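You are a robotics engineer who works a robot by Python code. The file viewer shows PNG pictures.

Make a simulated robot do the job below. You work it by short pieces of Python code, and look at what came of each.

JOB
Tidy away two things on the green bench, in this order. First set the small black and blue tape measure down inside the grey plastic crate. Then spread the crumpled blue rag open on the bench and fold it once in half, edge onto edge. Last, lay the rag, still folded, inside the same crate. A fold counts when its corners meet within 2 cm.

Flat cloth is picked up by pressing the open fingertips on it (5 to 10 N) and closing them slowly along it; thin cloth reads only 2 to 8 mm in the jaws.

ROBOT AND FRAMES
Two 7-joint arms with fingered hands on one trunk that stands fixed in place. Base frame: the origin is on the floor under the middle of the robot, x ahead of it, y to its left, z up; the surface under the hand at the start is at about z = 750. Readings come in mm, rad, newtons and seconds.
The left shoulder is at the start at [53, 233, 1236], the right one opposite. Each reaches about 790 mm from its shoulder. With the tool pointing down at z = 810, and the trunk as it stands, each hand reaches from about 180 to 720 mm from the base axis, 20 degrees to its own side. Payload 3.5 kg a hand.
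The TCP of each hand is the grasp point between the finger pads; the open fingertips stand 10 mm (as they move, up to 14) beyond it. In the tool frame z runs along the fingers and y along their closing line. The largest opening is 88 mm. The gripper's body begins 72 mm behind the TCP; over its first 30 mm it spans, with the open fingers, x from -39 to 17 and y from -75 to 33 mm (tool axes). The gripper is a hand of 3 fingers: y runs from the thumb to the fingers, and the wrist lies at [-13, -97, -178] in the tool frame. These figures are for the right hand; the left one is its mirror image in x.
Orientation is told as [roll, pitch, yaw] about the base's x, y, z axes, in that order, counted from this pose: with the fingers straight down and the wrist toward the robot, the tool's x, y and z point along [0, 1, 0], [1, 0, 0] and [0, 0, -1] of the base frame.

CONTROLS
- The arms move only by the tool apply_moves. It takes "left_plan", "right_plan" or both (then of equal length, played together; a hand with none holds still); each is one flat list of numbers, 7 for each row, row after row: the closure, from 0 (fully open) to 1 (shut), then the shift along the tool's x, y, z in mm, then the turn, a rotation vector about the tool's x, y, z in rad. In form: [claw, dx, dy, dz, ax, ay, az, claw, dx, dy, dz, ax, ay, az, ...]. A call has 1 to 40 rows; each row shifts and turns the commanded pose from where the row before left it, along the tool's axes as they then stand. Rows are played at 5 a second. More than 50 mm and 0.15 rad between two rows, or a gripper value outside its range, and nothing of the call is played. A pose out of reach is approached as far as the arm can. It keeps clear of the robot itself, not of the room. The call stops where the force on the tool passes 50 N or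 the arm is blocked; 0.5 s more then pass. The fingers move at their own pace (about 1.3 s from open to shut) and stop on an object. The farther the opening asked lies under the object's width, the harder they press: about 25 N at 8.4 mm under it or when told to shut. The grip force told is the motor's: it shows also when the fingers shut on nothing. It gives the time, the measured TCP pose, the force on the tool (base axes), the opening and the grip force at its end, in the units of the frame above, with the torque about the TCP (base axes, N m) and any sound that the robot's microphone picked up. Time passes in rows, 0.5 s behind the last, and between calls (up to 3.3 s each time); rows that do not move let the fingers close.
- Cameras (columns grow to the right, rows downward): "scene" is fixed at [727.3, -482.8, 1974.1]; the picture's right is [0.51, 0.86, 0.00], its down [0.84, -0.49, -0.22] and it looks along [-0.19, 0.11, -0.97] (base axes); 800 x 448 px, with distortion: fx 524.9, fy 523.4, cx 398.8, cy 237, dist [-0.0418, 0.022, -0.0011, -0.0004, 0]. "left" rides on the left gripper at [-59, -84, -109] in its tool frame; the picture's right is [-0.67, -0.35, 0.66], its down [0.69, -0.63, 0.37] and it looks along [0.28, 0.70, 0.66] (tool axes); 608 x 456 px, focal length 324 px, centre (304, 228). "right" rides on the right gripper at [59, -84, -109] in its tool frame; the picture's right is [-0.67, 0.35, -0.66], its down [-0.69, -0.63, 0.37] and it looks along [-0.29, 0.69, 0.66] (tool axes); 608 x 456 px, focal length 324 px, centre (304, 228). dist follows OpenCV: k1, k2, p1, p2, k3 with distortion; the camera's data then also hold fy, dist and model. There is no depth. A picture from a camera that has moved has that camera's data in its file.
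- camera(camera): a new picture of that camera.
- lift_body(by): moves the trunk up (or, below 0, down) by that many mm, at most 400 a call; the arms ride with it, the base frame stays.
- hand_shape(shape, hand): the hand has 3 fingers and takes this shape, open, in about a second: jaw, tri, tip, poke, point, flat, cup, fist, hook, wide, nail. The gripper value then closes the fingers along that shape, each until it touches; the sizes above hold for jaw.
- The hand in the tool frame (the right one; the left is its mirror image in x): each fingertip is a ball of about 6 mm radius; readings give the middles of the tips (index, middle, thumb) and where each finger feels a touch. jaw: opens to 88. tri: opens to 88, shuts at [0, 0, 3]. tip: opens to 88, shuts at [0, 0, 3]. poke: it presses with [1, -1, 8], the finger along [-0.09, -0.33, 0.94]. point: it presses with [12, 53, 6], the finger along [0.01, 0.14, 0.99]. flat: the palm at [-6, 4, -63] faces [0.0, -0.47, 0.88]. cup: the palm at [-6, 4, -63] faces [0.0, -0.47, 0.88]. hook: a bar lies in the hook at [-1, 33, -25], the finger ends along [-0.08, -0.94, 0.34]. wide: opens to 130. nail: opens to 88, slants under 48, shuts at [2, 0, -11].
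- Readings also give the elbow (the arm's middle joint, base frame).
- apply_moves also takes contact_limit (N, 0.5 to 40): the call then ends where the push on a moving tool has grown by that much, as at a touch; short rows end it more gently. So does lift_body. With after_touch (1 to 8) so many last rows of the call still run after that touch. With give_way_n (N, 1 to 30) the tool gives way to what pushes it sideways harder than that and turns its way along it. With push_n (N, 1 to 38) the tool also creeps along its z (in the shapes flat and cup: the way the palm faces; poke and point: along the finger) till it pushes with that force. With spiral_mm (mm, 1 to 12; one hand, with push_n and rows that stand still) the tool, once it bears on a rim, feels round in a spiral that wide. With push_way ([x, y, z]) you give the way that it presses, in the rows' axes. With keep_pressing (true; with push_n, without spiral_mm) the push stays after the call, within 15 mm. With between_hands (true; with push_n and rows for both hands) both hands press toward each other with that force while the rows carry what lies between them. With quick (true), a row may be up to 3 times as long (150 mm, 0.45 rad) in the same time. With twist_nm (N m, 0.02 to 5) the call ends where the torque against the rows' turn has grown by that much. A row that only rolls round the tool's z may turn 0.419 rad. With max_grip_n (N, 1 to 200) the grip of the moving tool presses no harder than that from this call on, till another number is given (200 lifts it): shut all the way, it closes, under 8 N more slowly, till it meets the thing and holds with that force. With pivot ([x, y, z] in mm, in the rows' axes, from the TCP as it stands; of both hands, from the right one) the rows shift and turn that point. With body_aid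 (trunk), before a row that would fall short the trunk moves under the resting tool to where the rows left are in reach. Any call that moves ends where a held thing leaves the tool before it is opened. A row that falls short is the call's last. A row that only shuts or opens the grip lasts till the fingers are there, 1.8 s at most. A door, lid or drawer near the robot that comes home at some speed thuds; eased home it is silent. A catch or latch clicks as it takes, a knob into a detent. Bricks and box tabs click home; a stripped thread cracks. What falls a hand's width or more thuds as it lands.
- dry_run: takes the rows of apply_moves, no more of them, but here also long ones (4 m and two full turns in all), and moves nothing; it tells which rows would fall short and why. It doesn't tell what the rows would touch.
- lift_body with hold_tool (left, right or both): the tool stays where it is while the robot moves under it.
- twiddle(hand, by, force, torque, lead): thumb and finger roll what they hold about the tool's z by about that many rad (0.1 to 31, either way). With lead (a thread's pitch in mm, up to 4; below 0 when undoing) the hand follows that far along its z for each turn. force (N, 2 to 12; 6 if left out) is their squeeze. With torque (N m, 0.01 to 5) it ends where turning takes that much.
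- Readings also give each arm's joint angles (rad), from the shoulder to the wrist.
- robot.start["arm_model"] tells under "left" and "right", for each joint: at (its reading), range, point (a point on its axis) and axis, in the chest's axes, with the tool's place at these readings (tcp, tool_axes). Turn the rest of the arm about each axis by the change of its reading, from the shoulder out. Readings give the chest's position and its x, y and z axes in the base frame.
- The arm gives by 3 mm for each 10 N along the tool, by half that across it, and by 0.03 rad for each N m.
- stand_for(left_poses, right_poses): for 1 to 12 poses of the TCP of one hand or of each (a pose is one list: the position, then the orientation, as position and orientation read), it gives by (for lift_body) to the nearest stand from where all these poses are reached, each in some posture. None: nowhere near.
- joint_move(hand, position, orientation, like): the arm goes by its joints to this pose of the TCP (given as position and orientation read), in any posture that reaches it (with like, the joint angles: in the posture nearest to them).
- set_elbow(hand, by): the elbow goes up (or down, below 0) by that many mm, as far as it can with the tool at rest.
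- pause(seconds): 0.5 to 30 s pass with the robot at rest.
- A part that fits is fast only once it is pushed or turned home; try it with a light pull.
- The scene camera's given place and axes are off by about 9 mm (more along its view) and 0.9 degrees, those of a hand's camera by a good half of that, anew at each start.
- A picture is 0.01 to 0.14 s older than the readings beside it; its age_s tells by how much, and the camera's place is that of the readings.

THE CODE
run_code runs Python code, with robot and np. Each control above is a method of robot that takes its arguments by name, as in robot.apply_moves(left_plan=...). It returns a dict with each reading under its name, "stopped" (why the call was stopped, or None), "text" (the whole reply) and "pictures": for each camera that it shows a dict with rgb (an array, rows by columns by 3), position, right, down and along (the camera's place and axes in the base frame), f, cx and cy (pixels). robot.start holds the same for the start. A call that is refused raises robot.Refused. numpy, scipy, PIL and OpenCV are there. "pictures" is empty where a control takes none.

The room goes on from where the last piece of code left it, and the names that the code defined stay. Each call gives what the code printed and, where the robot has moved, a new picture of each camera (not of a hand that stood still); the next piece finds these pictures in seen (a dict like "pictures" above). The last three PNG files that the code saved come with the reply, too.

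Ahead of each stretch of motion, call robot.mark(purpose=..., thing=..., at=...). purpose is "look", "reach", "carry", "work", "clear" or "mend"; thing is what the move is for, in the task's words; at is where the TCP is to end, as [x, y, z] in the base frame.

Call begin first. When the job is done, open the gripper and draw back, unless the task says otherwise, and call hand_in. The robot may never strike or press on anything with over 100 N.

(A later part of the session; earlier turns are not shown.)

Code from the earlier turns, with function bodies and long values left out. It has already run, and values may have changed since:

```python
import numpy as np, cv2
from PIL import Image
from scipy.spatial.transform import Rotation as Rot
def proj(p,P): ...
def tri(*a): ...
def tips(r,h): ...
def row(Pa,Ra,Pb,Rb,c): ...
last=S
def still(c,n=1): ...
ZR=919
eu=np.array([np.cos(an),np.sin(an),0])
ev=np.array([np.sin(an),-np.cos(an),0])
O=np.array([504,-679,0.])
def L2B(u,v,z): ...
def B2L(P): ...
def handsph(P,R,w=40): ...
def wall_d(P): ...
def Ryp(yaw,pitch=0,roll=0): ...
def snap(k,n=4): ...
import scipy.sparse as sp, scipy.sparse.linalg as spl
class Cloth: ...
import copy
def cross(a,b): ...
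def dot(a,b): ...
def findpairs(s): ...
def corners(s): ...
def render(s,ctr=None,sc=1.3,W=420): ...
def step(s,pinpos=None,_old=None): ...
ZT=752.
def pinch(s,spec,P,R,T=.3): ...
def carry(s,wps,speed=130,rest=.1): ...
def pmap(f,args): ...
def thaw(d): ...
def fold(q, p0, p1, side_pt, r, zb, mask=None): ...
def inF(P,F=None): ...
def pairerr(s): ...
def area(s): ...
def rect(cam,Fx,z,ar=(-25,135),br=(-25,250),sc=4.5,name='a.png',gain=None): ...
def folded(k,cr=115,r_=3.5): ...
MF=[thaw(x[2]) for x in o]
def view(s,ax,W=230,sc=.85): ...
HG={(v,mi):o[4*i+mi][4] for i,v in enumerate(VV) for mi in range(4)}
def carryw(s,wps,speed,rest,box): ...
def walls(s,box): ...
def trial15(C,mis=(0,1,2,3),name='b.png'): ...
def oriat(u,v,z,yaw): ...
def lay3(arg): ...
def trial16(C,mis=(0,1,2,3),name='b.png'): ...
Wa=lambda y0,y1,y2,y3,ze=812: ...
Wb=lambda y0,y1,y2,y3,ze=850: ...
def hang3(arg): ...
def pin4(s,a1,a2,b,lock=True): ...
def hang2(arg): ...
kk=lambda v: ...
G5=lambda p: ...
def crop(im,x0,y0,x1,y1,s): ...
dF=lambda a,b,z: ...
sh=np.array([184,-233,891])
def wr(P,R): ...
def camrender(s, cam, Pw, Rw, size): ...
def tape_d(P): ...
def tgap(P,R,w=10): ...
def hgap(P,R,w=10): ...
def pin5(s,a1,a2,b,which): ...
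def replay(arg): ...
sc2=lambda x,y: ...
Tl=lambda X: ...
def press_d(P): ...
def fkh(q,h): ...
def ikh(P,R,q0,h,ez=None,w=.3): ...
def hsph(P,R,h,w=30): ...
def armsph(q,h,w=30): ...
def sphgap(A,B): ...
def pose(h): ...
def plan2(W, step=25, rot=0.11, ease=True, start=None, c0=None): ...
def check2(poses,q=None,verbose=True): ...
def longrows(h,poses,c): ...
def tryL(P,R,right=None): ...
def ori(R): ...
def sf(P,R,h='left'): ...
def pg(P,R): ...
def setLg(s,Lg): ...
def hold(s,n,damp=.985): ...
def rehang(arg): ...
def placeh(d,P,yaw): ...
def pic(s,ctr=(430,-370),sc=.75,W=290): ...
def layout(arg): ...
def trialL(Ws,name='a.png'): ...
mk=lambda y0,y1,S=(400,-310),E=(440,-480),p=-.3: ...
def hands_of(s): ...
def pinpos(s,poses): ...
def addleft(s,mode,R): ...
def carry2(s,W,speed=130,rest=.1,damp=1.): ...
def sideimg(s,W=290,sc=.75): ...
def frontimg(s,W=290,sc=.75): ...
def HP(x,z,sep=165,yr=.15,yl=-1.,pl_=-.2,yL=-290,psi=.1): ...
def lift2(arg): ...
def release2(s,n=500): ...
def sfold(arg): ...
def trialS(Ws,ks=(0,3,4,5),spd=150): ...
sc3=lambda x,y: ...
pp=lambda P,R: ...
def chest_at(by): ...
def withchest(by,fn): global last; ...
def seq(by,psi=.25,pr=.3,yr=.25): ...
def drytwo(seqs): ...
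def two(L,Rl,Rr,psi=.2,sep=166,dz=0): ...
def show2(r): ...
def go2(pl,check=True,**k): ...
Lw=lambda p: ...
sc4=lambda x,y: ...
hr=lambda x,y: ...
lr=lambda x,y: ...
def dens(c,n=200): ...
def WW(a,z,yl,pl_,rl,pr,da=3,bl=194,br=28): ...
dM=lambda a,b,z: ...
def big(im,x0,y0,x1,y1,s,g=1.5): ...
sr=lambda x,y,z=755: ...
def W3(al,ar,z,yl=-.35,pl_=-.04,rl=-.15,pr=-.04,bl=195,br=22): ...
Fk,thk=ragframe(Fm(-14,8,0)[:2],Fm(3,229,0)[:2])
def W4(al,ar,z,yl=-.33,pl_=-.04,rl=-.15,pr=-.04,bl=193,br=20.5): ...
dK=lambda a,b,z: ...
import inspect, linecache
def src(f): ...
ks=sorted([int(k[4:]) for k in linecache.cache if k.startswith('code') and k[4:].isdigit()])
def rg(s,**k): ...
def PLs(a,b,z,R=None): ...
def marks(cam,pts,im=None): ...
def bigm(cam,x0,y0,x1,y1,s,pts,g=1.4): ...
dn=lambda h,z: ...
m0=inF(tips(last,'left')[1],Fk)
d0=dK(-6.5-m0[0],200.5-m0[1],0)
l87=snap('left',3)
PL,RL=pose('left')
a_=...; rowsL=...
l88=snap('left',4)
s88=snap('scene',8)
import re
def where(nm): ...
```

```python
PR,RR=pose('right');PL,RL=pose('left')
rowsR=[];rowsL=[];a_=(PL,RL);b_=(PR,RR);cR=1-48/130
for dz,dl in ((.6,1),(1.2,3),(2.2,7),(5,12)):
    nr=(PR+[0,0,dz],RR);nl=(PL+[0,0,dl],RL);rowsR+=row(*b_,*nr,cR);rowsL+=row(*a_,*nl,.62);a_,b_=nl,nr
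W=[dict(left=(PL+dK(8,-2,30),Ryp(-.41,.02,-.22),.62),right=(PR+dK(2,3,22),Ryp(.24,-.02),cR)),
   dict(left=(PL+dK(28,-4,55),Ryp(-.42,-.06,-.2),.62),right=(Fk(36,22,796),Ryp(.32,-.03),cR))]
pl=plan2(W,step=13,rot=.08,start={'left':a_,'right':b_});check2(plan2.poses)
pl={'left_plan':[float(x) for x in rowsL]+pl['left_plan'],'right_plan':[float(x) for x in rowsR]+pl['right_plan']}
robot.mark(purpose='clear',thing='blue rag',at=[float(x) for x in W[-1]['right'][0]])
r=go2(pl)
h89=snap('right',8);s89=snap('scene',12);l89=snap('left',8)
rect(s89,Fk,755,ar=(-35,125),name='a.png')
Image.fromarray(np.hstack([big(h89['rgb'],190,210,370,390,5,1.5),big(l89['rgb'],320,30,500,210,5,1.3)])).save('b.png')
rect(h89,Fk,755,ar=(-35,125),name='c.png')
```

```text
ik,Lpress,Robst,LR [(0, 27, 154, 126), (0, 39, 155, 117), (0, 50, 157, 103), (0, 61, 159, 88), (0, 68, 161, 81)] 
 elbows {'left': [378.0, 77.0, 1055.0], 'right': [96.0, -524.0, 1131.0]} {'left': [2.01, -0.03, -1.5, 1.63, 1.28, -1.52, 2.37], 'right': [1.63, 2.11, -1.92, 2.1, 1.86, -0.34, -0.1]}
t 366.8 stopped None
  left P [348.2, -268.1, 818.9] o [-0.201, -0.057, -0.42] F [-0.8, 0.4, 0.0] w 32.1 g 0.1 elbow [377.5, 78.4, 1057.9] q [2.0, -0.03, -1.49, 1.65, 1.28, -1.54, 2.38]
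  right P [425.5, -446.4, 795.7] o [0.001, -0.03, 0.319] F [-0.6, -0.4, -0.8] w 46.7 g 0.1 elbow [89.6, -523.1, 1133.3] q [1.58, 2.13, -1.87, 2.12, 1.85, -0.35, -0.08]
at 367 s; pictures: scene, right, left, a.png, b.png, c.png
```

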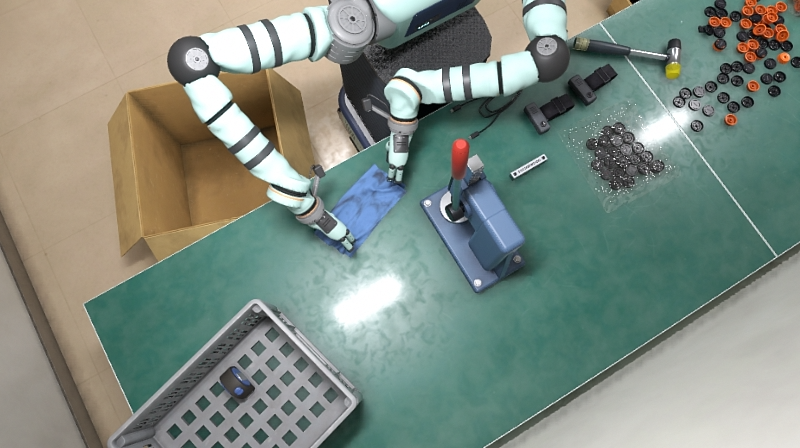

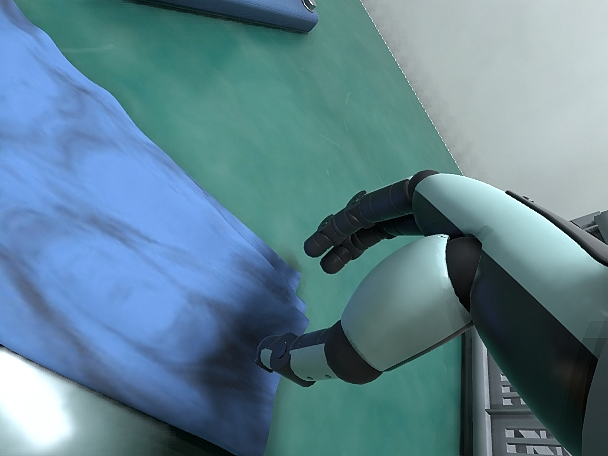

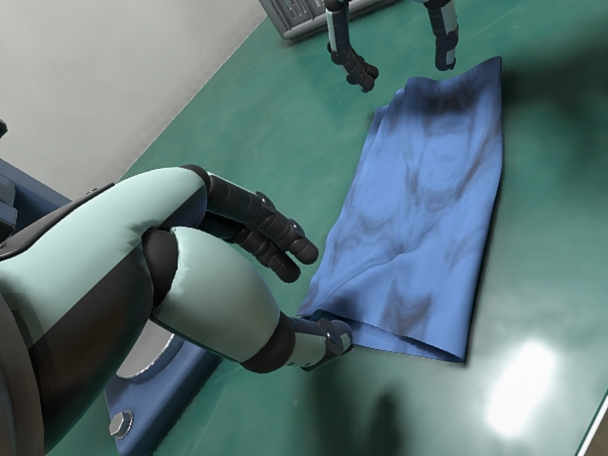

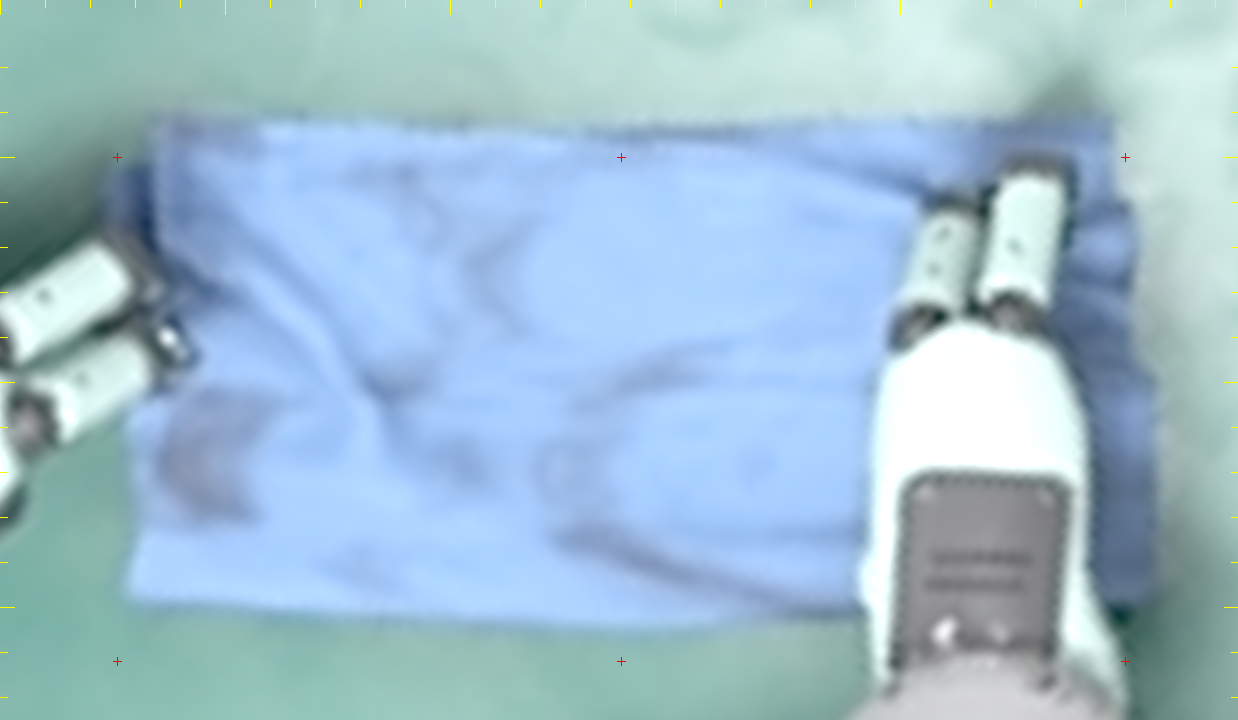

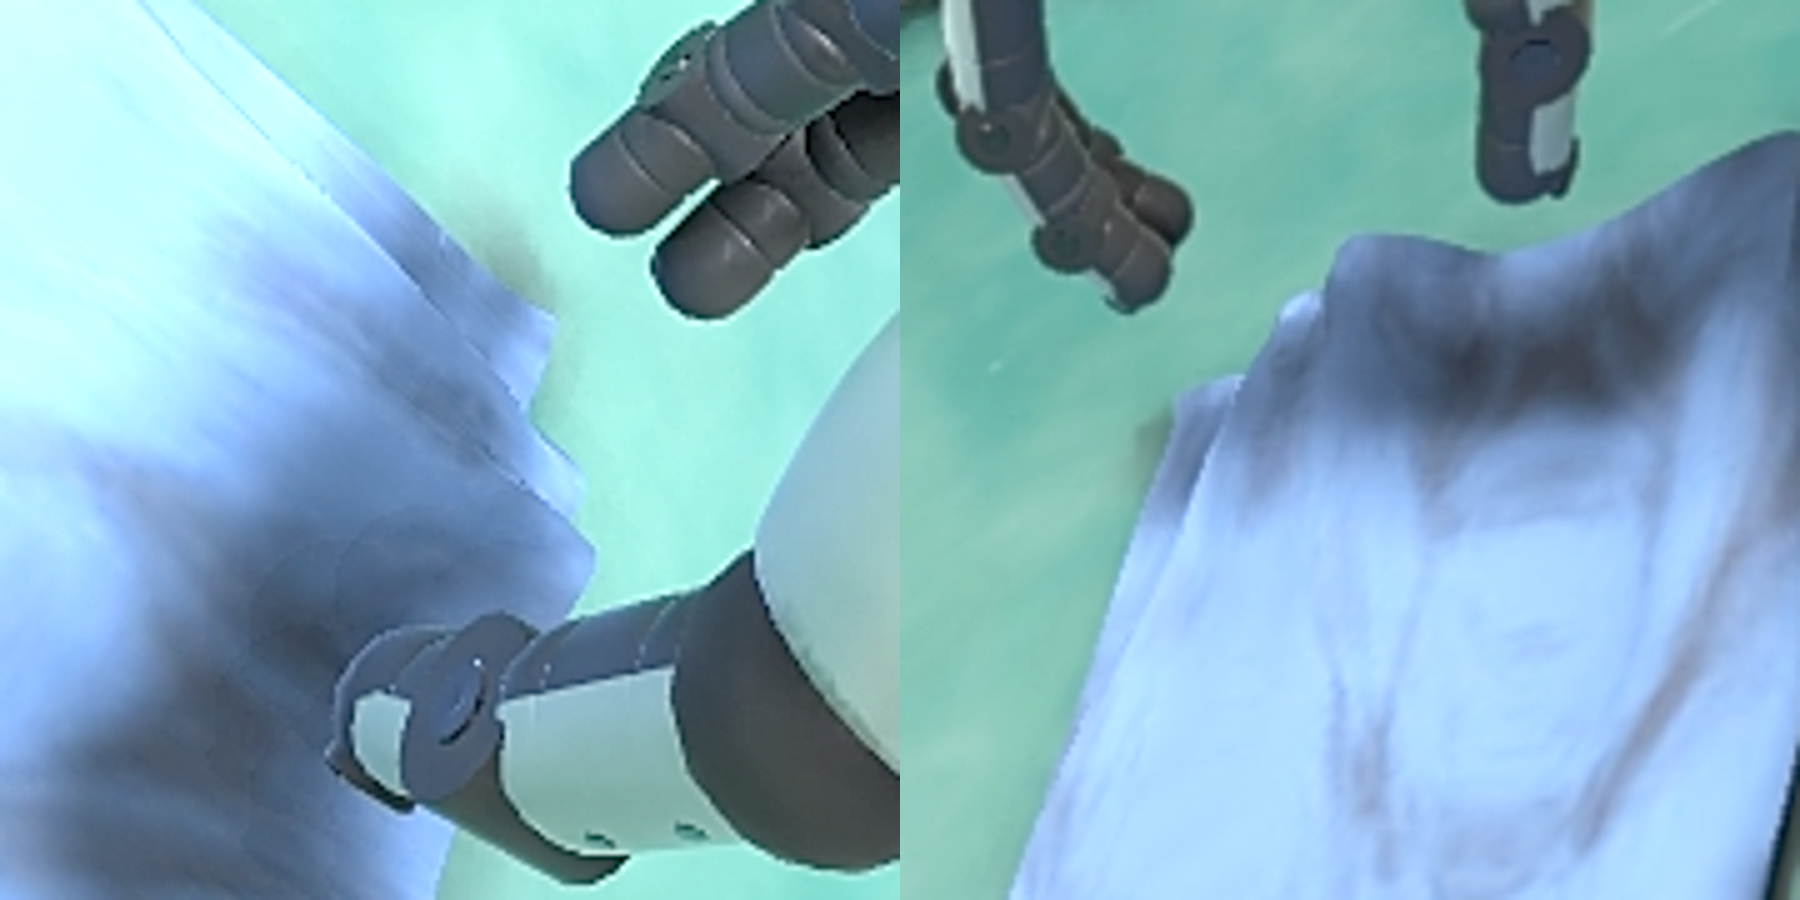

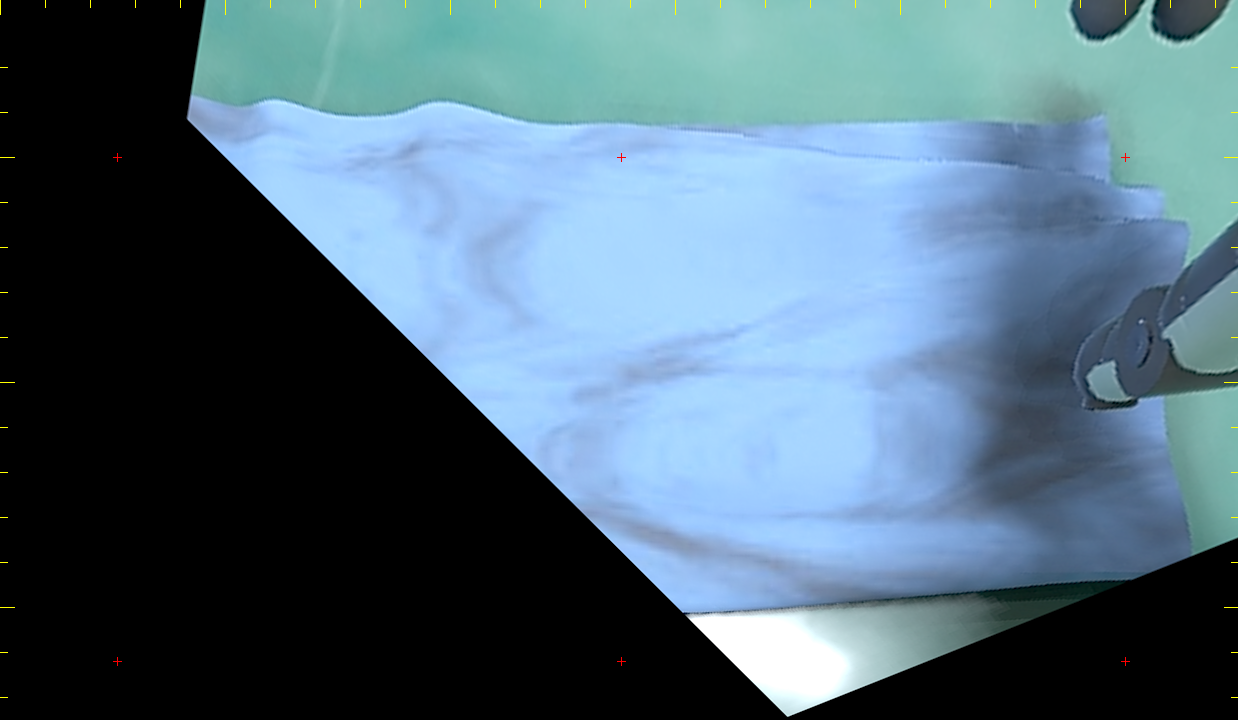

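```python
def unrect(cam,x,y,z=755,ar0=-35,br1=250,sc=4.5): return np.array(proj(cam,Fk(ar0+y/sc,br1-x/sc,z))).ravel()[:2]
hz=lambda x,y:(190+x/5-.5,210+y/5-.5);lz=lambda x,y:(320+(x-900)/5-.5,30+y/5-.5)
res={}
for nm,ps,ph,pl_ in (('B',(1114,119),(555,316),(1176,397)),('A',(1131,203),(583,478),(1285,308)),('apex',(1133,310),(596,555),(1352,237))):
    X1,e1=tri((s89,unrect(s89,*ps)),(h89,hz(*ph)));X2,e2=tri((l89,lz(*pl_)),(h89,hz(*ph)));res[nm]=(X1,X2)
    print(nm,inF(X1,Fk),e1,inF(X2,Fk),e2)
print([np.linalg.norm(res['A'][i]-res['B'][i]) for i in (0,1)])
Image.fromarray(np.hstack([rect(s89,Fk,755,ar=(-25,75),br=(-25,75),sc=9,name=None),rect(l89,Fk,755,ar=(-25,75),br=(145,245),sc=9,name=None)])).save('a.png')
```

```text
B [ -9.2   3.6 754.8] [1.4, 1.4] [-11.5   2.8 748.8] [2.8, 2.8]
A [ 10.1  -3.2 760.2] [1.7, 1.7] [ 10.8  -6.5 755.3] [2.8, 2.8]
apex [ 28.8  -2.4 773.5] [1.5, 1.5] [ 27.6  -3.6 767.7] [3.1, 3.1]
[np.float64(21.263614545007606), np.float64(24.997728660469722)]
at 367 s; pictures: a.png
```

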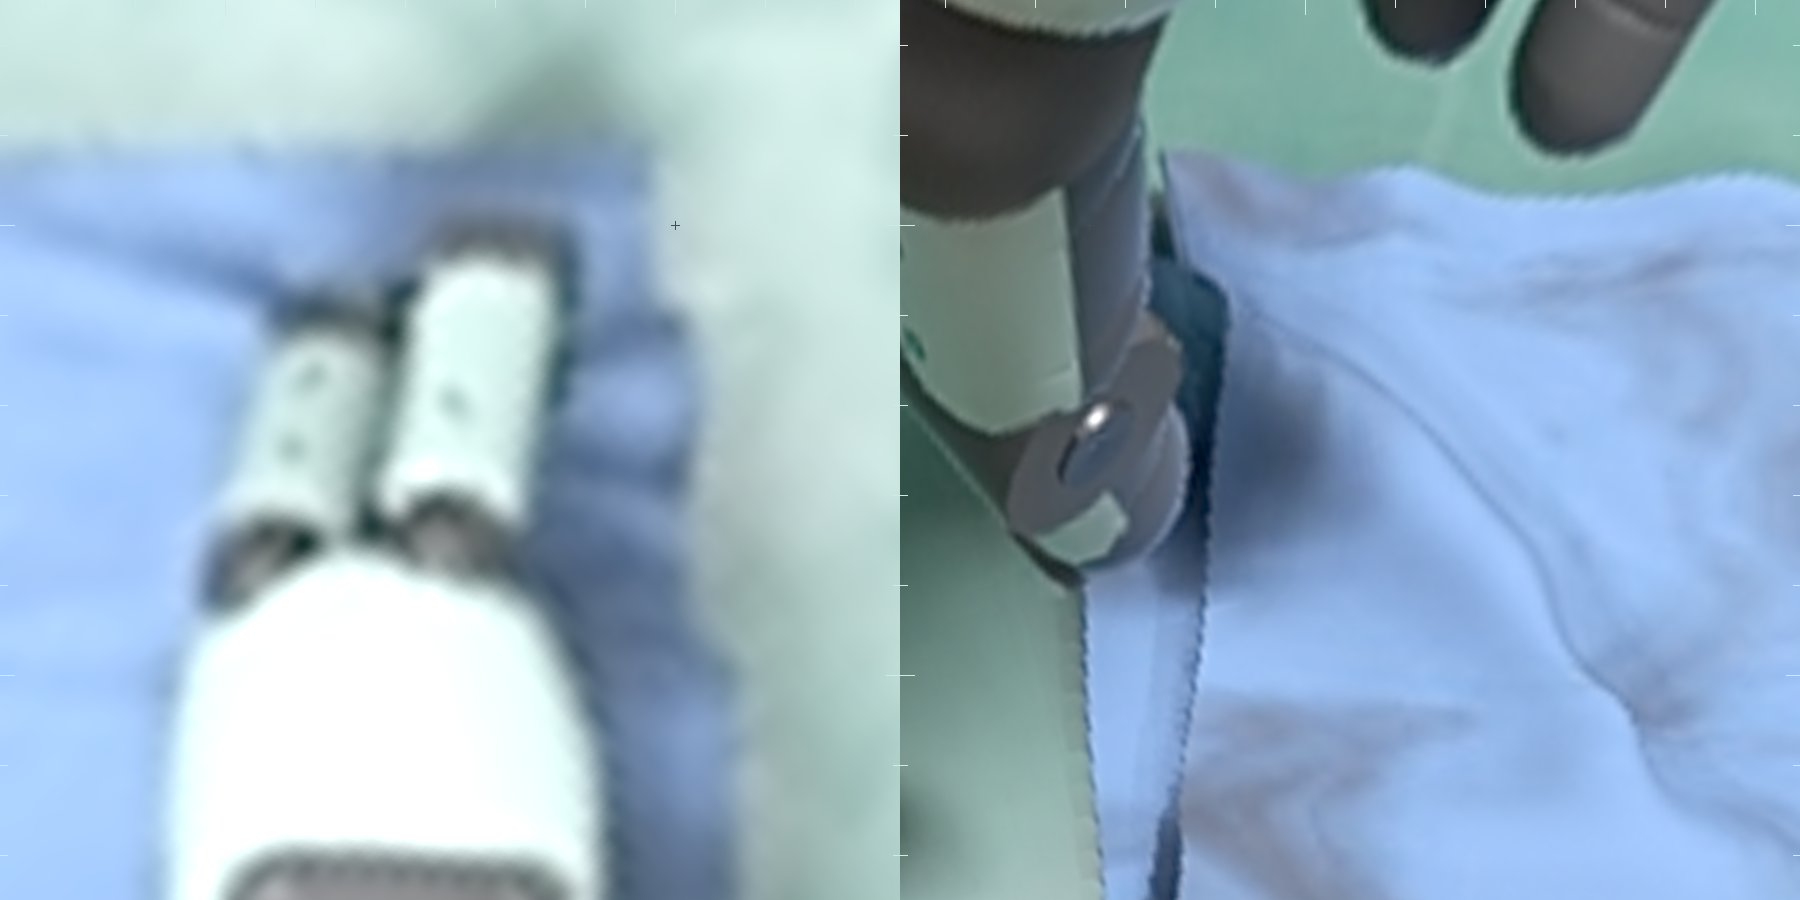

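```python
import time
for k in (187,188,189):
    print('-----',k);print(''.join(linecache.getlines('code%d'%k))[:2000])
src(Wa);src(findpairs);src(corners);src(handsph);src(wall_d)
print([(pairerr(m),m.mu,m.mc,m.k.min()/m.k.max()) for m in MF])
```

```text
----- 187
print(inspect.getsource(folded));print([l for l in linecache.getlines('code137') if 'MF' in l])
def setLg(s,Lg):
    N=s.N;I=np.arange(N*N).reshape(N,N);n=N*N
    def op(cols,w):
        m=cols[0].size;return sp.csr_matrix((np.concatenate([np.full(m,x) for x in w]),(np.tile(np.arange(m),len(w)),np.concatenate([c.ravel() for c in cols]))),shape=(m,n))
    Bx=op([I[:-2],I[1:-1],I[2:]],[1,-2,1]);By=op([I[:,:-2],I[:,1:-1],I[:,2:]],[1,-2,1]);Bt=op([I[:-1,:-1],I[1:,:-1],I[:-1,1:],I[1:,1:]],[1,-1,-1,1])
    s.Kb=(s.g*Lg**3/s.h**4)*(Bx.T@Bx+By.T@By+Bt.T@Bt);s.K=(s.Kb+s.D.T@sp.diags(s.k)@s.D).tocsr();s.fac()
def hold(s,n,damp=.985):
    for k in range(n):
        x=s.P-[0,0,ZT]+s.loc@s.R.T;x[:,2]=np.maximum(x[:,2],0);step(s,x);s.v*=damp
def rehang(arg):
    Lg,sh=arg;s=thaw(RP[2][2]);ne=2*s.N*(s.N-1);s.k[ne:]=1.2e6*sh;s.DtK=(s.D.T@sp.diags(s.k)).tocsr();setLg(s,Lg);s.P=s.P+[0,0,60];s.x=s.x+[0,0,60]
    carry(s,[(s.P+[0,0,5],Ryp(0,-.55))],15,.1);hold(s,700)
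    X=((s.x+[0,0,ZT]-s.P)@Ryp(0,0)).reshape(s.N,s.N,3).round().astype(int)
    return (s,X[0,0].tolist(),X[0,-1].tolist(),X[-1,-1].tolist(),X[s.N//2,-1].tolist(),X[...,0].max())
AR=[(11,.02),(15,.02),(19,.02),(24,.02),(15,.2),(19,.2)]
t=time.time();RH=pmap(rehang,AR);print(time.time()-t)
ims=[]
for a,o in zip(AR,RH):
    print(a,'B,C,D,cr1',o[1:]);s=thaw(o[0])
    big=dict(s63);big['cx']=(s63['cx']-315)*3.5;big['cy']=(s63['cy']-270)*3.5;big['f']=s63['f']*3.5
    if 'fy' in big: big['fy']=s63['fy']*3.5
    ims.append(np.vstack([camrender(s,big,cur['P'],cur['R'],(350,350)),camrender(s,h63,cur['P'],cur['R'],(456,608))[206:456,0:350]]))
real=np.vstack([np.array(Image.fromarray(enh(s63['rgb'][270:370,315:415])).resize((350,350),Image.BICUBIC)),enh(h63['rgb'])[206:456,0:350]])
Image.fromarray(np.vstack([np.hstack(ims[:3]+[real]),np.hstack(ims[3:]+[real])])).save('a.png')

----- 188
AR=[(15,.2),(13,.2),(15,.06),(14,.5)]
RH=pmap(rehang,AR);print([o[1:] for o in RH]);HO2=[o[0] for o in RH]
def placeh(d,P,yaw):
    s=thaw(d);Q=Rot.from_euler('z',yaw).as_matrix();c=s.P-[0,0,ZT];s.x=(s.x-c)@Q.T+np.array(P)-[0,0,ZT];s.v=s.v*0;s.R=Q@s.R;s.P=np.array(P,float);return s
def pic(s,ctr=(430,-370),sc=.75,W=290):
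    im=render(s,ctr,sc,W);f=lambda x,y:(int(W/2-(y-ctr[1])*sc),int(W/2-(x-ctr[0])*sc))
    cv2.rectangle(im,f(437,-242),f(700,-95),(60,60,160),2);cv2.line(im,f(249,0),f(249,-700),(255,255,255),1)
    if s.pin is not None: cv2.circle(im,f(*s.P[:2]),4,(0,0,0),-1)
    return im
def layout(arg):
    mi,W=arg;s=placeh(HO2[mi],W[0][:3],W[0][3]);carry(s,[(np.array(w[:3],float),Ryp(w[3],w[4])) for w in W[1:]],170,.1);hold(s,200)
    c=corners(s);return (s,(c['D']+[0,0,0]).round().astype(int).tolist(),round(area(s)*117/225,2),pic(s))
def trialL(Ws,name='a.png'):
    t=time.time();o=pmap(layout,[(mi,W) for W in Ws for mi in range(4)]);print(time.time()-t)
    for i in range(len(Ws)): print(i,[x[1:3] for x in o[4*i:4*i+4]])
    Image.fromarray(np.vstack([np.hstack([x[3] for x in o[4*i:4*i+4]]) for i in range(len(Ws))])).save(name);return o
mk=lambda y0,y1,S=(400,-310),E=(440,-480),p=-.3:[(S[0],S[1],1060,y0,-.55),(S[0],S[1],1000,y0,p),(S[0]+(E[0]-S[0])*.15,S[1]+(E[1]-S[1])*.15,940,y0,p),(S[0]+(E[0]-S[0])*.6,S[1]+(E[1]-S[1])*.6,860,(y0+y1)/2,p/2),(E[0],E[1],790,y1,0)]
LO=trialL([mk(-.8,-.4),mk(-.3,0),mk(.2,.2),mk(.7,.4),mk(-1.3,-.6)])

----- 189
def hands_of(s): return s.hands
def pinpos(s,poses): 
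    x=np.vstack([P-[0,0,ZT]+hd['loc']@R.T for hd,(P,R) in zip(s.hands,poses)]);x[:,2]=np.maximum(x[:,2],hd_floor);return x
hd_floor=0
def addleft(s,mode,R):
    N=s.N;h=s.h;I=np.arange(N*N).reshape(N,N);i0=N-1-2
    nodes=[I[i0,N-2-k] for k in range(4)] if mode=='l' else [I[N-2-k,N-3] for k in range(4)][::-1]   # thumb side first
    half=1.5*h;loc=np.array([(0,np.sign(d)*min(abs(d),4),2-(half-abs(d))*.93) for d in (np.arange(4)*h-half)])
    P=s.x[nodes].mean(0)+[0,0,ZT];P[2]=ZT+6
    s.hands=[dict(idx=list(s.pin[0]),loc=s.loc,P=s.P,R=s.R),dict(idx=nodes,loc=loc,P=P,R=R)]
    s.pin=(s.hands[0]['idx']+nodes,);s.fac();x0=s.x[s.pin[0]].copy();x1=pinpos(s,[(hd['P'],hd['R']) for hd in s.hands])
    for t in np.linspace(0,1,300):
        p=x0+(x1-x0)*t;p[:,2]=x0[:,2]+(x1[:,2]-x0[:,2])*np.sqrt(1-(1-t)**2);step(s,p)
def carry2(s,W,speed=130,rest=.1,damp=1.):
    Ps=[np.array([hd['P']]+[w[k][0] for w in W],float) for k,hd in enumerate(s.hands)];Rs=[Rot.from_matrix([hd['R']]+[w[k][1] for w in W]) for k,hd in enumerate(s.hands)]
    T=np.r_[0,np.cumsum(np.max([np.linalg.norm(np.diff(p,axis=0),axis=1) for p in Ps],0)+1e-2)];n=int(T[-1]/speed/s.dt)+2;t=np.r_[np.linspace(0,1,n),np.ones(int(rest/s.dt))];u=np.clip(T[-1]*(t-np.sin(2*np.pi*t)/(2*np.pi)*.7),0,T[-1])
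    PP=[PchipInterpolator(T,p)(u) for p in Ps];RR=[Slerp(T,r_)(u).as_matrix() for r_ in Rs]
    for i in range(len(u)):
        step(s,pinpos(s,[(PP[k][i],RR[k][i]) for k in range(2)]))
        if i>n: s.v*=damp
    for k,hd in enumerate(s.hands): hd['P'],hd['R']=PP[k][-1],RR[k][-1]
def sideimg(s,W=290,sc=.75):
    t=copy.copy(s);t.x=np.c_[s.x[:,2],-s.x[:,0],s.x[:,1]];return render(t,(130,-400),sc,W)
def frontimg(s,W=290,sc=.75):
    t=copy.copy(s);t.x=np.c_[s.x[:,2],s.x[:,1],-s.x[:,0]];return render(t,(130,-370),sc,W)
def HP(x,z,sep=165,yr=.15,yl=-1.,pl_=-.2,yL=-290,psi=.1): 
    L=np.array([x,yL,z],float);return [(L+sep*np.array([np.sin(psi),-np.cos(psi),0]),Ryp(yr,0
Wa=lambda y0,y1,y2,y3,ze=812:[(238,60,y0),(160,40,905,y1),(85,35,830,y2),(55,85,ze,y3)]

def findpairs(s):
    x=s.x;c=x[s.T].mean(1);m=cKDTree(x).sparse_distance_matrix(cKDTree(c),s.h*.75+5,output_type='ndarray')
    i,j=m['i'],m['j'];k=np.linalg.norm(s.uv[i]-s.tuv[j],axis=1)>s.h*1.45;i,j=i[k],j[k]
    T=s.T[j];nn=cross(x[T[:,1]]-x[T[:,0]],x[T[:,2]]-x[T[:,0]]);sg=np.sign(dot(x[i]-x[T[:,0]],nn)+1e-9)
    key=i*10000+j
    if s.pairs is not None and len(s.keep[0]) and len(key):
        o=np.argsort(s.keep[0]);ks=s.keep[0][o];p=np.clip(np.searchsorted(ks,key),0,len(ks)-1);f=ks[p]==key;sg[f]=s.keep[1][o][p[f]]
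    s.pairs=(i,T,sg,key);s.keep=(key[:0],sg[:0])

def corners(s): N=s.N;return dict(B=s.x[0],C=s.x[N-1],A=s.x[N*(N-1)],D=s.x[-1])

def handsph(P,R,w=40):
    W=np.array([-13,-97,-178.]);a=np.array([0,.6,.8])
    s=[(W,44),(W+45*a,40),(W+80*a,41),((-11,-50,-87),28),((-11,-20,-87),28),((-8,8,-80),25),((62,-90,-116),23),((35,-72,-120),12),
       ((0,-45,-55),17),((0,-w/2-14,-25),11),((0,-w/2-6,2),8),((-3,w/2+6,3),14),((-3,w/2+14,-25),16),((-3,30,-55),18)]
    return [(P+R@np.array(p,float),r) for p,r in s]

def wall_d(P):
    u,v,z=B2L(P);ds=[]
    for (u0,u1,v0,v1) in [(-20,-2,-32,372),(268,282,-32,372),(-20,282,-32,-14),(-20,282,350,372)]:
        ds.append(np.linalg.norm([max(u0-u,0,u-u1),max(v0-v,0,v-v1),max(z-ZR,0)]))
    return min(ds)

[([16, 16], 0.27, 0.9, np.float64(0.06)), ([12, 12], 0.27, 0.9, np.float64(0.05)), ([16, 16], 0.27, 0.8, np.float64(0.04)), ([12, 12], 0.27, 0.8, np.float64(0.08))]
at 367 s; pictures: none, as the robot has not moved
```

```python
src(folded)
_step0=step
def addplast(s,alpha):
    N=s.N;I=np.arange(N*N).reshape(N,N);n=N*N
    def op(cols,w):
        m=cols[0].size;return sp.csr_matrix((np.concatenate([np.full(m,x) for x in w]),(np.tile(np.arange(m),len(w)),np.concatenate([c.ravel() for c in cols]))),shape=(m,n))
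    s.Bp=sp.vstack([op([I[:-2],I[1:-1],I[2:]],[1,-2,1]),op([I[:,:-2],I[:,1:-1],I[:,2:]],[1,-2,1])]).tocsr();s.BpT=s.Bp.T.tocsr();s.ci=np.r_[I[1:-1].ravel(),I[:,1:-1].ravel()]
    s.rk=alpha*dot(s.Bp@s.x,normals(s)[s.ci]);s.alpha=alpha
def normals(s):
    X=s.x.reshape(s.N,s.N,3);da=np.gradient(X,axis=0).reshape(-1,3);db=np.gradient(X,axis=1).reshape(-1,3);n=cross(da,db);return n/(np.sqrt(dot(n,n))[:,None]+1e-9)
import inspect
code=''.join(l for l in inspect.getsource(_step0).splitlines(True))
code=code.replace("    rhs=y/dt**2\n","    rhs=y/dt**2\n    if getattr(s,'alpha',0):\n        if s.c%2==0 or not hasattr(s,'fp'): s.fp=s.kb*(s.BpT@(s.rk[:,None]*normals(s)[s.ci]))\n        rhs=rhs+s.fp\n")
exec(code)
def setmat(s,Lg,shr):
    ne=2*s.N*(s.N-1);s.k[ne:]=1.2e6*shr;s.DtK=(s.D.T@sp.diags(s.k)).tocsr();setLg(s,Lg);s.kb=s.g*Lg**3/s.h**4
print([m.x.reshape(17,17,3)[:,0].round().astype(int).tolist() for m in MF[:2]])
```

```text
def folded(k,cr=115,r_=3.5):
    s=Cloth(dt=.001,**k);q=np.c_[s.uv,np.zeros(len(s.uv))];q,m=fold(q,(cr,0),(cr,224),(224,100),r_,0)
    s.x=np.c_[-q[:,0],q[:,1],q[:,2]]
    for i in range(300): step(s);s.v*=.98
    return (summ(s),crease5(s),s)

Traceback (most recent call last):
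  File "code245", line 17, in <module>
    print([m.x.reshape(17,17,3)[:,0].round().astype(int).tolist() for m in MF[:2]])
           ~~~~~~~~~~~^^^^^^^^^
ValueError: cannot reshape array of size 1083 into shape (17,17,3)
at 367 s; pictures: none, as the robot has not moved
```

```python
VAR=[dict(N=17,Lg=15,shr=.2,al=0,mc=.8),dict(N=17,Lg=15,shr=.2,al=.5,mc=.8),dict(N=15,Lg=13,shr=.06,al=.3,mc=.6),dict(N=19,Lg=12,shr=.06,al=0,mc=.9),dict(N=17,Lg=18,shr=.2,al=.65,mc=.5),dict(N=17,Lg=15,shr=.1,al=.25,mc=1.)]
def mkfold(v):
    s=Cloth(N=v['N'],dt=.001,mu=.3,mc=v['mc']);setmat(s,v['Lg'],v['shr']);q=np.c_[s.uv,np.zeros(len(s.uv))];q,m=fold(q,(108,0),(102.5,224),(224,100),3.5,0)
    s.x=np.c_[-q[:,0],q[:,1],q[:,2]]
    for i in range(250): step(s);s.v*=.97
    if v['al']: addplast(s,v['al'])
    for i in range(250): step(s);s.v*=.98
    c=corners(s);return (s,(c['A']-c['B']).round().tolist(),(c['D']-c['C']).round().tolist(),round(s.x[:,2].max()),round(-s.x[:,0].min()))
t=time.time();o=pmap(mkfold,VAR);print(time.time()-t,[x[1:] for x in o]);MG=[thaw(x[0]) for x in o]
def pin6(s,a1,a2,b):
    N=s.N;h=s.h;I=np.arange(N*N).reshape(N,N);j=int(round(b/h));i1=int(round(a1/h));i2=int(round(a2/h));R=Ryp(0,0)
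    low=[I[i,j] for i in range(i2,i1-1,-1)];half=(i2-i1)*h/2
    tops=I[N//2+1:,j];k0=np.abs(s.x[tops,0]-s.x[low[0],0]).argmin();top=list(tops[k0:k0+len(low)])
    spec=[]
    for nodes,ys,dz in ((top,5.5,2.5),(low,2.7,0)):
        for k,nd in enumerate(nodes):
            d=k*h-half;spec.append((tuple(s.uv[nd]),(0,np.sign(round(d,3))*min(abs(d),ys),2-(half-abs(d))*.93-dz)))
    pinch(s,spec,[s.x[low[0],0]+5.5,s.x[low[0],1],ZT+5],R,.4)
def hang6(arg):
    mi,a1,a2,b=arg;s=copy.deepcopy(MG[mi]);pin6(s,a1,a2,b);P=s.P.copy();R=s.R;d=np.array([(s.x[:,0].mean()-P[0]),112-P[1],0]);d/=np.linalg.norm(d)
    carry(s,[(P+d*12+[0,0,50],R),(P+d*70+[0,0,145],R),(P+d*115+[0,0,205],R),(P+d*125+[0,0,270],R)],200,.0)
    hold(s,450,.99)
    X=s.x.reshape(s.N,s.N,3);e=X[:,-1]-(s.P-[0,0,ZT]);im=np.full((230,130,3),255,'u1');cv2.polylines(im,[np.c_[65+e[:,0],115-e[:,1]].round().astype(np.int32)],False,(0,0,200),1)
    return (s,pairerr(s),round(float(-e[:,2].min())),np.hstack([view(s,0)[:,40:190],view(s,1)[:,55:175],im]))
GR=[(14,56,24)]
t=time.time();o=pmap(hang6,[(mi,)+g for g in GR for mi in range(6)]);print(time.time()-t,[x[1:3] for x in o])
H6={(g,mi):o[6*i+mi][0] for i,g in enumerate(GR) for mi in range(6)}
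Image.fromarray(np.vstack([np.hstack([x[3] for x in o[3*i:3*i+3]]) for i in range(2)])).save('a.png')
```

```text
8.42060112953186 [([-0.0, -5.0, 2.0], [10.0, -6.0, 1.0], 14, 111), ([-0.0, -5.0, 2.0], [10.0, -6.0, 1.0], 14, 111), ([-0.0, -4.0, 2.0], [6.0, -5.0, 1.0], 14, 111), ([0.0, -6.0, 2.0], [13.0, -6.0, -0.0], 12, 111), ([-1.0, -5.0, 2.0], [10.0, -6.0, 1.0], 14, 111), ([-0.0, -5.0, 2.0], [11.0, -6.0, 1.0], 14, 111)]
31.764914512634277 [([10, 6], 184), ([8, 7], 184), ([13, 7], 177), ([14, 16], 199), ([12, 9], 184), ([15, 6], 187)]
at 367 s; pictures: a.png
```

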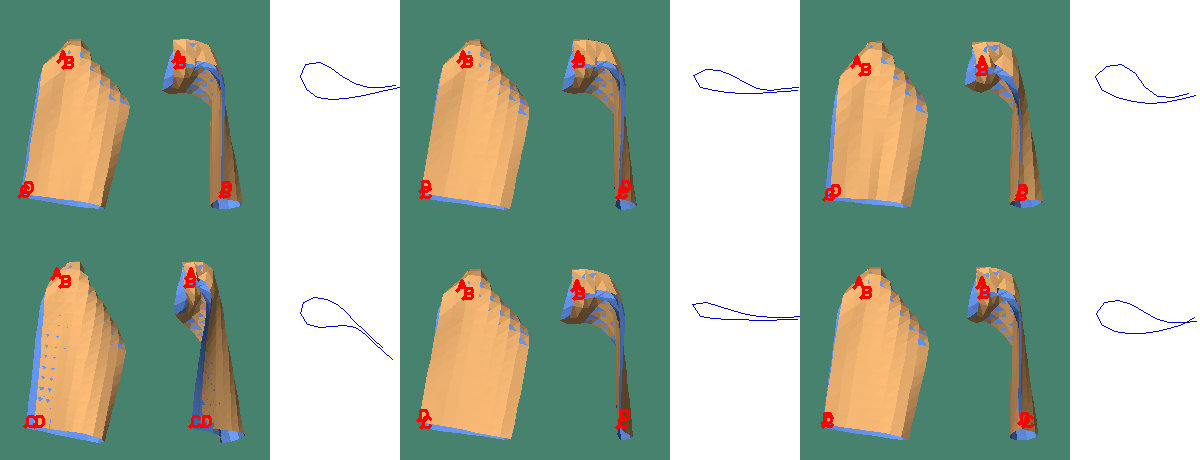

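```python
print(sh,ZR,O,eu,ev)
PRs=np.array([(p,r_) for p in np.arange(-1.0,.61,.1) for r_ in np.arange(-.8,.81,.1)])
def wall_v(X):
    L=B2L(X);u,v,z=L[...,0],L[...,1],L[...,2];ds=[]
    for (u0,u1,v0,v1) in [(-20,-2,-32,372),(268,282,-32,372),(-20,282,-32,-14),(-20,282,350,372)]:
        ds.append(np.sqrt(np.maximum(np.maximum(u0-u,u-u1),0)**2+np.maximum(np.maximum(v0-v,v-v1),0)**2+np.maximum(z-ZR,0)**2))
    ds.append(np.sqrt(np.maximum(np.maximum(23-u,u-91),0)**2+np.maximum(np.maximum(125-v,v-161),0)**2+np.maximum(z-833,0)**2))
    return np.min(ds,0)
hs_=handsph(np.zeros(3),np.eye(3),14);HP_=np.array([p for p,_ in hs_]);HR_=np.array([r_ for _,r_ in hs_])
_c={}
def best(u,v,z,yaw,cap=16,lim=583):
    if yaw not in _c: _c[yaw]=np.array([HP_@Ryp(yaw,p,r_).T for p,r_ in PRs])
    X=L2B(u,v,z)+_c[yaw];g=(wall_v(X)-HR_).min(1);rr=np.linalg.norm(X[:,0]-sh,axis=1);g2=np.where(rr<=lim,g,np.minimum(g,0)-(rr-lim))
    j=(np.minimum(g2,cap)-4*np.hypot(PRs[:,0],PRs[:,1])).argmax();return PRs[j][0],PRs[j][1],g2[j]
for yaw in (-1.3,-1.0,-.7):
  for v in (55,80):
    print('yaw',yaw,'v',v)
    for z in (1000,965,930,900,870,840,815):
        print(' ',z,' '.join('%5.1f/%4.1f:%4d'%best(u,v,z,yaw) for u in (40,65,90,120,150,180,210,235)))
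```

```text
[ 184 -233  891] 919 [ 504. -679.    0.] [1.  0.3 0. ] [ 0.3 -1.   0. ]
yaw -1.3 v 55
  1000  -0.1/-0.0:  74  -0.1/ 0.1:  87  -0.2/-0.0:  87  -0.2/ 0.2:  87  -0.3/ 0.1:  86  -0.4/ 0.1:  85  -0.4/ 0.3:  85  -0.5/ 0.3:  71
  965  -0.0/-0.0:  44  -0.0/ 0.1:  63  -0.1/-0.0:  62  -0.2/-0.0:  62  -0.2/ 0.2:  62  -0.2/ 0.3:  62  -0.3/ 0.3:  61  -0.4/ 0.3:  42
  930  -0.0/-0.0:  25  -0.0/-0.0:  48  -0.0/ 0.1:  48  -0.1/-0.0:  45  -0.2/-0.0:  40  -0.2/ 0.2:  39  -0.3/ 0.2:  33  -0.4/ 0.2:  23
  900  -0.0/-0.0:  23  -0.0/-0.0:  26  -0.0/-0.0:  26  -0.0/ 0.1:  26  -0.1/ 0.1:  19  -0.1/ 0.3:  17  -0.1/ 0.4:  16  -0.0/ 0.7:  16
  870   0.2/-0.0:  18   0.2/ 0.1:  21   0.2/ 0.3:  20   0.2/ 0.4:  19   0.2/ 0.5:  17   0.2/ 0.6:  13   0.1/ 0.6:   5   0.1/ 0.7:   0
  840   0.2/-0.1:  13   0.2/-0.0:  12   0.2/ 0.2:  10   0.3/ 0.5:  14   0.4/ 0.7:  15   0.4/ 0.8:  10   0.3/ 0.8:   0   0.2/ 0.8: -10
  815   0.2/-0.1:  -1   0.2/-0.0:   4   0.3/ 0.3:   6   0.3/ 0.4:  11   0.4/ 0.7:   6   0.4/ 0.8:   0   0.4/ 0.8:  -8   0.3/ 0.8: -18
yaw -1.3 v 80
  1000  -0.2/-0.0:  75  -0.2/ 0.1:  88  -0.2/ 0.2: 103  -0.3/ 0.2: 103  -0.3/ 0.3: 103  -0.4/ 0.3:  99  -0.6/ 0.2:  84  -0.5/ 0.5:  71
  965  -0.1/-0.0:  45  -0.1/ 0.1:  63  -0.2/-0.0:  81  -0.2/ 0.2:  81  -0.3/ 0.2:  74  -0.4/ 0.2:  67  -0.5/ 0.2:  60  -0.5/ 0.4:  41
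  930  -0.0/ 0.1:  26  -0.1/-0.0:  50  -0.1/ 0.1:  58  -0.2/ 0.1:  51  -0.2/ 0.2:  50  -0.3/ 0.2:  43  -0.4/ 0.3:  35  -0.4/ 0.4:  22
  900  -0.0/-0.0:  23  -0.0/ 0.1:  43  -0.1/-0.0:  36  -0.1/ 0.1:  36  -0.2/ 0.1:  29  -0.3/ 0.1:  23  -0.3/ 0.3:  20  -0.2/ 0.6:  19
  870  -0.0/-0.0:  20  -0.0/-0.0:  30  -0.0/ 0.1:  29  -0.1/ 0.1:  19  -0.1/ 0.2:  18  -0.0/ 0.5:  21  -0.1/ 0.5:  12  -0.1/ 0.7:   3
  840  -0.0/-0.1:   7   0.1/ 0.1:  15   0.1/ 0.2:  18   0.1/ 0.4:  19   0.1/ 0.5:  17   0.1/ 0.6:  11  -0.0/ 0.6:   0   0.1/ 0.8:  -9
  815   0.1/-0.1:  -2   0.1/ 0.1:   3   0.1/ 0.2:   6   0.1/ 0.3:  10   0.2/ 0.6:  10   0.2/ 0.7:  -1   0.1/ 0.7: -10  -0.0/ 0.7: -21
yaw -1.0 v 55
  1000  -0.1/-0.0:  76  -0.1/-0.0:  88  -0.2/-0.0:  87  -0.2/-0.0:  87  -0.3/-0.0:  86  -0.3/ 0.2:  86  -0.4/ 0.2:  86  -0.5/ 0.2:  73
  965  -0.0/-0.0:  46  -0.0/ 0.1:  63  -0.1/-0.0:  63  -0.1/ 0.1:  63  -0.2/-0.0:  62  -0.3/-0.0:  62  -0.4/-0.0:  60  -0.4/ 0.2:  43
  930  -0.0/-0.0:  29  -0.0/-0.0:  49  -0.0/-0.0:  49  -0.1/-0.0:  46  -0.1/ 0.1:  47  -0.2/ 0.1:  41  -0.3/ 0.1:  34  -0.4/-0.0:  20
  900  -0.0/-0.0:  25  -0.0/-0.0:  27  -0.0/-0.0:  27  -0.0/-0.0:  27  -0.1/-0.0:  20  -0.1/ 0.2:  21  -0.1/ 0.5:  21  -0.2/ 0.5:  15
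  870   0.2/-0.0:  17   0.1/-0.0:  16   0.1/-0.0:  16   0.1/ 0.3:  19  -0.0/ 0.4:  15   0.1/ 0.8:  20  -0.0/ 0.7:  13  -0.1/ 0.7:   5
  840   0.2/-0.2:  12   0.2/-0.0:  17   0.1/ 0.2:  10   0.1/ 0.4:  13   0.1/ 0.4:  13   0.1/ 0.7:  10  -0.0/ 0.6:   2  -0.1/ 0.5:  -6
  815   0.2/-0.1:  -3   0.2/-0.0:   4   0.2/ 0.2:  10   0.1/ 0.3:   5   0.1/ 0.3:   5   0.1/ 0.6:   1   0.1/ 0.7:  -8  -0.0/ 0.6: -17
yaw -1.0 v 80
  1000  -0.2/-0.0:  77  -0.2/-0.0:  91  -0.3/-0.0: 103  -0.3/-0.0: 103  -0.4/-0.0: 102  -0.5/-0.0:  95  -0.5/ 0.3:  86  -0.6/ 0.2:  72
  965  -0.1/-0.0:  47  -0.1/ 0.1:  67  -0.2/-0.0:  82  -0.2/ 0.2:  83  -0.3/-0.0:  76  -0.4/-0.0:  69  -0.5/-0.0:  61  -0.5/ 0.3:  43
  930  -0.0/-0.0:  29  -0.1/-0.0:  54  -0.1/-0.0:  59  -0.2/-0.0:  52  -0.2/ 0.2:  53  -0.3/ 0.1:  46  -0.4/ 0.1:  39  -0.5/ 0.1:  20
  900  -0.0/-0.0:  25  -0.0/-0.0:  45  -0.1/-0.0:  38  -0.1/ 0.1:  39  -0.2/-0.0:  31  -0.3/-0.0:  25  -0.4/-0.0:  18  -0.4/ 0.2:  17
  870  -0.0/-0.1:  17  -0.0/-0.0:  28  -0.0/-0.0:  32  -0.1/-0.0:  24  -0.1/ 0.2:  26  -0.2/ 0.1:  16  -0.2/ 0.5:  19  -0.3/ 0.5:   7
  840   0.1/-0.2:   7  -0.0/-0.0:  12  -0.0/ 0.1:  18  -0.0/ 0.2:  24  -0.0/ 0.5:  24  -0.1/ 0.4:  12  -0.2/ 0.3:   0  -0.2/ 0.6:  -8
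  815   0.1/-0.1:  -9   0.1/-0.0:  -2   0.1/ 0.2:   0  -0.0/ 0.4:   2  -0.0/ 0.5:   5  -0.1/ 0.5:  -5  -0.1/ 0.5: -11  -0.2/ 0.4: -23
yaw -0.7 v 55
  1000  -0.1/-0.0:  77  -0.1/-0.1:  89  -0.2/-0.0:  88  -0.2/-0.1:  88  -0.3/-0.0:  87  -0.4/-0.0:  87  -0.5/-0.0:  85  -0.5/-0.0:  74
  965  -0.0/-0.0:  47  -0.1/-0.0:  64  -0.1/-0.0:  64  -0.2/-0.0:  63  -0.2/-0.0:  63  -0.3/-0.0:  63  -0.4/-0.0:  57  -0.5/-0.0:  43
  930  -0.0/-0.0:  27  -0.0/-0.0:  50  -0.1/-0.0:  49  -0.1/-0.0:  49  -0.2/-0.0:  43  -0.2/-0.1:  42  -0.3/-0.0:  37  -0.4/-0.0:  17
  900  -0.0/-0.0:  19  -0.0/-0.0:  31  -0.0/-0.0:  31  -0.1/-0.0:  24  -0.1/-0.0:  24  -0.2/-0.0:  18  -0.3/ 0.2:  15  -0.4/ 0.3:  12
  870   0.2/-0.2:  17   0.1/-0.0:  21  -0.0/ 0.1:  18  -0.0/ 0.1:  18  -0.1/ 0.2:  16  -0.2/ 0.4:  15  -0.3/ 0.6:  12  -0.3/ 0.4:   8
  840   0.3/-0.4:  11   0.2/-0.1:  19   0.1/ 0.1:  19  -0.0/ 0.2:  15  -0.1/ 0.4:  13  -0.1/ 0.3:   9  -0.2/ 0.4:   2  -0.3/ 0.5:  -7
  815   0.2/-0.2:  -1   0.2/-0.0:   4   0.1/ 0.1:   3  -0.0/ 0.3:   2  -0.0/ 0.3:   2  -0.1/ 0.3:  -3  -0.2/ 0.4:  -9  -0.2/ 0.4: -16
yaw -0.7 v 80
  1000  -0.2/-0.0:  76  -0.2/-0.1:  89  -0.3/-0.0: 104  -0.3/-0.1: 105  -0.4/-0.0: 104  -0.5/-0.0:  97  -0.6/-0.0:  87  -0.7/-0.0:  72
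  965  -0.1/-0.1:  46  -0.2/-0.0:  64  -0.2/-0.0:  85  -0.3/-0.0:  79  -0.3/-0.1:  77  -0.4/-0.0:  72  -0.5/-0.0:  58  -0.6/-0.0:  44
  930  -0.1/-0.0:  27  -0.1/-0.0:  52  -0.1/-0.1:  61  -0.2/-0.0:  57  -0.3/-0.0:  50  -0.4/-0.0:  44  -0.4/-0.0:  40  -0.5/-0.0:  17
  900  -0.0/-0.0:  19  -0.1/-0.0:  32  -0.1/-0.0:  44  -0.2/-0.0:  38  -0.2/-0.0:  38  -0.3/-0.0:  32  -0.4/-0.0:  25  -0.5/-0.0:  14
  870   0.1/-0.3:  16  -0.0/-0.0:  20  -0.1/-0.0:  31  -0.1/-0.0:  33  -0.2/-0.0:  24  -0.3/-0.0:  16  -0.4/ 0.3:  13  -0.4/ 0.1:   8
  840   0.1/-0.3:   0  -0.0/-0.1:   7  -0.0/-0.0:  14  -0.1/ 0.2:  14  -0.2/ 0.4:   8  -0.2/ 0.1:   1  -0.3/-0.0:  -2  -0.4/ 0.3: -10
  815  -0.0/-0.3: -11   0.1/-0.0:  -4  -0.0/ 0.1:  -5  -0.1/ 0.3:  -7  -0.1/-0.1: -10  -0.2/-0.0: -12  -0.3/ 0.2: -12  -0.3/ 0.2: -20
at 367 s; pictures: none, as the robot has not moved
```

```python
def cP(w): return np.array([w[0],-w[1],ZT+w[2]-766.])
def cR_(w): return Ryp(w[3]-.27,w[4],w[5])
def lay6(arg):
    key,W,spd=arg;s=thaw(H6[key]);s.mu=.4;Q=Rot.from_euler('z',W[0][3]-.27).as_matrix();c=s.P-[0,0,ZT];P0=cP(W[0])
    s.x=(s.x-c)@Q.T+P0-[0,0,ZT];s.v=s.v*0;s.R=Q@s.R;s.P=P0;box=(-4,264,-340,5);s.__dict__.pop('fp',None);s.ft=s.ft*0
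    carry(s,[(P0+[0,0,.1],cR_(W[0]))],25,0);hold(s,250,.985);X0=s.x.reshape(s.N,s.N,3)[:,-1].copy()
    carryw(s,[(cP(w),cR_(w)) for w in W[1:]],spd,.1,box);e1=pairerr(s)
    if s.alpha if hasattr(s,'alpha') else 0:
        k=np.isin(s.ci,s.pin[0]);s.rk[k]=.35*dot(s.Bp@s.x,normals(s)[s.ci])[k]
    s.pin=None;s.fac()
    for k in range(450):
        step(s);walls(s,box)
        if k<60: s.v*=.96
    t=copy.copy(s);t.x=np.c_[s.x[:,1],-s.x[:,0],s.x[:,2]];im=render(t,(-70,-130),.9,260)[45:215]
    f=lambda u,v:(int(130+(u-130)*.9),int(130+(v-70)*.9-45));im=np.ascontiguousarray(im);cv2.rectangle(im,f(23,125),f(91,161),(0,0,0),1);cv2.rectangle(im,f(0,0),f(260,346),(255,255,255),1)
    return (pairerr(s),area(s),im,e1,round(float(s.x[:,2].max())),X0)
def trial6(C,mis=range(6),g=(14,56,24),name='b.png'):
    t=time.time();o=pmap(lay6,[((g,mi),c[0],c[1]) for c in C for mi in mis]);n=len(mis);print(round(time.time()-t))
    for i in range(len(C)): print(i,[x[0]+[x[1]] for x in o[n*i:n*i+n]])
    Image.fromarray(np.vstack([np.hstack([x[2] for x in o[n*i:n*i+n]]) for i in range(len(C))])).save(name);return o
def WW(*ws): return [tuple(w)+tuple(best(*w)[:2]) if len(w)==4 else tuple(w) for w in ws]
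C=[(WW((205,62,1000,-1.3),(205,62,960,-1.3),(175,64,920,-1.3),(120,70,870,-1.3),(62,80,838,-1.3)),140),
   (WW((215,64,1000,-.7),(215,64,960,-.7),(150,48,905,-.75),(95,48,850,-1.0),(62,80,838,-1.3)),140),
   (WW((210,66,1000,-1.),(210,66,960,-1.),(175,66,920,-1.),(120,66,870,-1.1),(62,78,838,-1.3)),140)]
o=trial6(C)
for x in o[:2]+o[6:8]: print(x[5][[0,len(x[5])//2,-1]].round().tolist())
```

```text
116
0 [[5, 73, 0.78], [3, 3, 0.97], [16, 4, 0.93], [2, 19, 0.85], [3, 3, 0.96], [3, 3, 0.95]]
1 [[3, 15, 0.95], [3, 3, 0.96], [3, 3, 0.96], [10, 21, 0.89], [3, 3, 0.96], [11, 34, 0.91]]
2 [[12, 31, 1.02], [3, 3, 0.97], [18, 24, 0.9], [14, 23, 0.8], [3, 3, 0.97], [3, 5, 0.97]]
[[224.0, -121.0, 69.0], [252.0, -21.0, 53.0], [226.0, -112.0, 72.0]]
[[216.0, -118.0, 68.0], [255.0, -16.0, 52.0], [221.0, -113.0, 73.0]]
[[258.0, -108.0, 65.0], [232.0, -5.0, 48.0], [256.0, -95.0, 67.0]]
[[248.0, -107.0, 63.0], [231.0, -1.0, 47.0], [251.0, -97.0, 67.0]]
at 367 s; pictures: b.png
```

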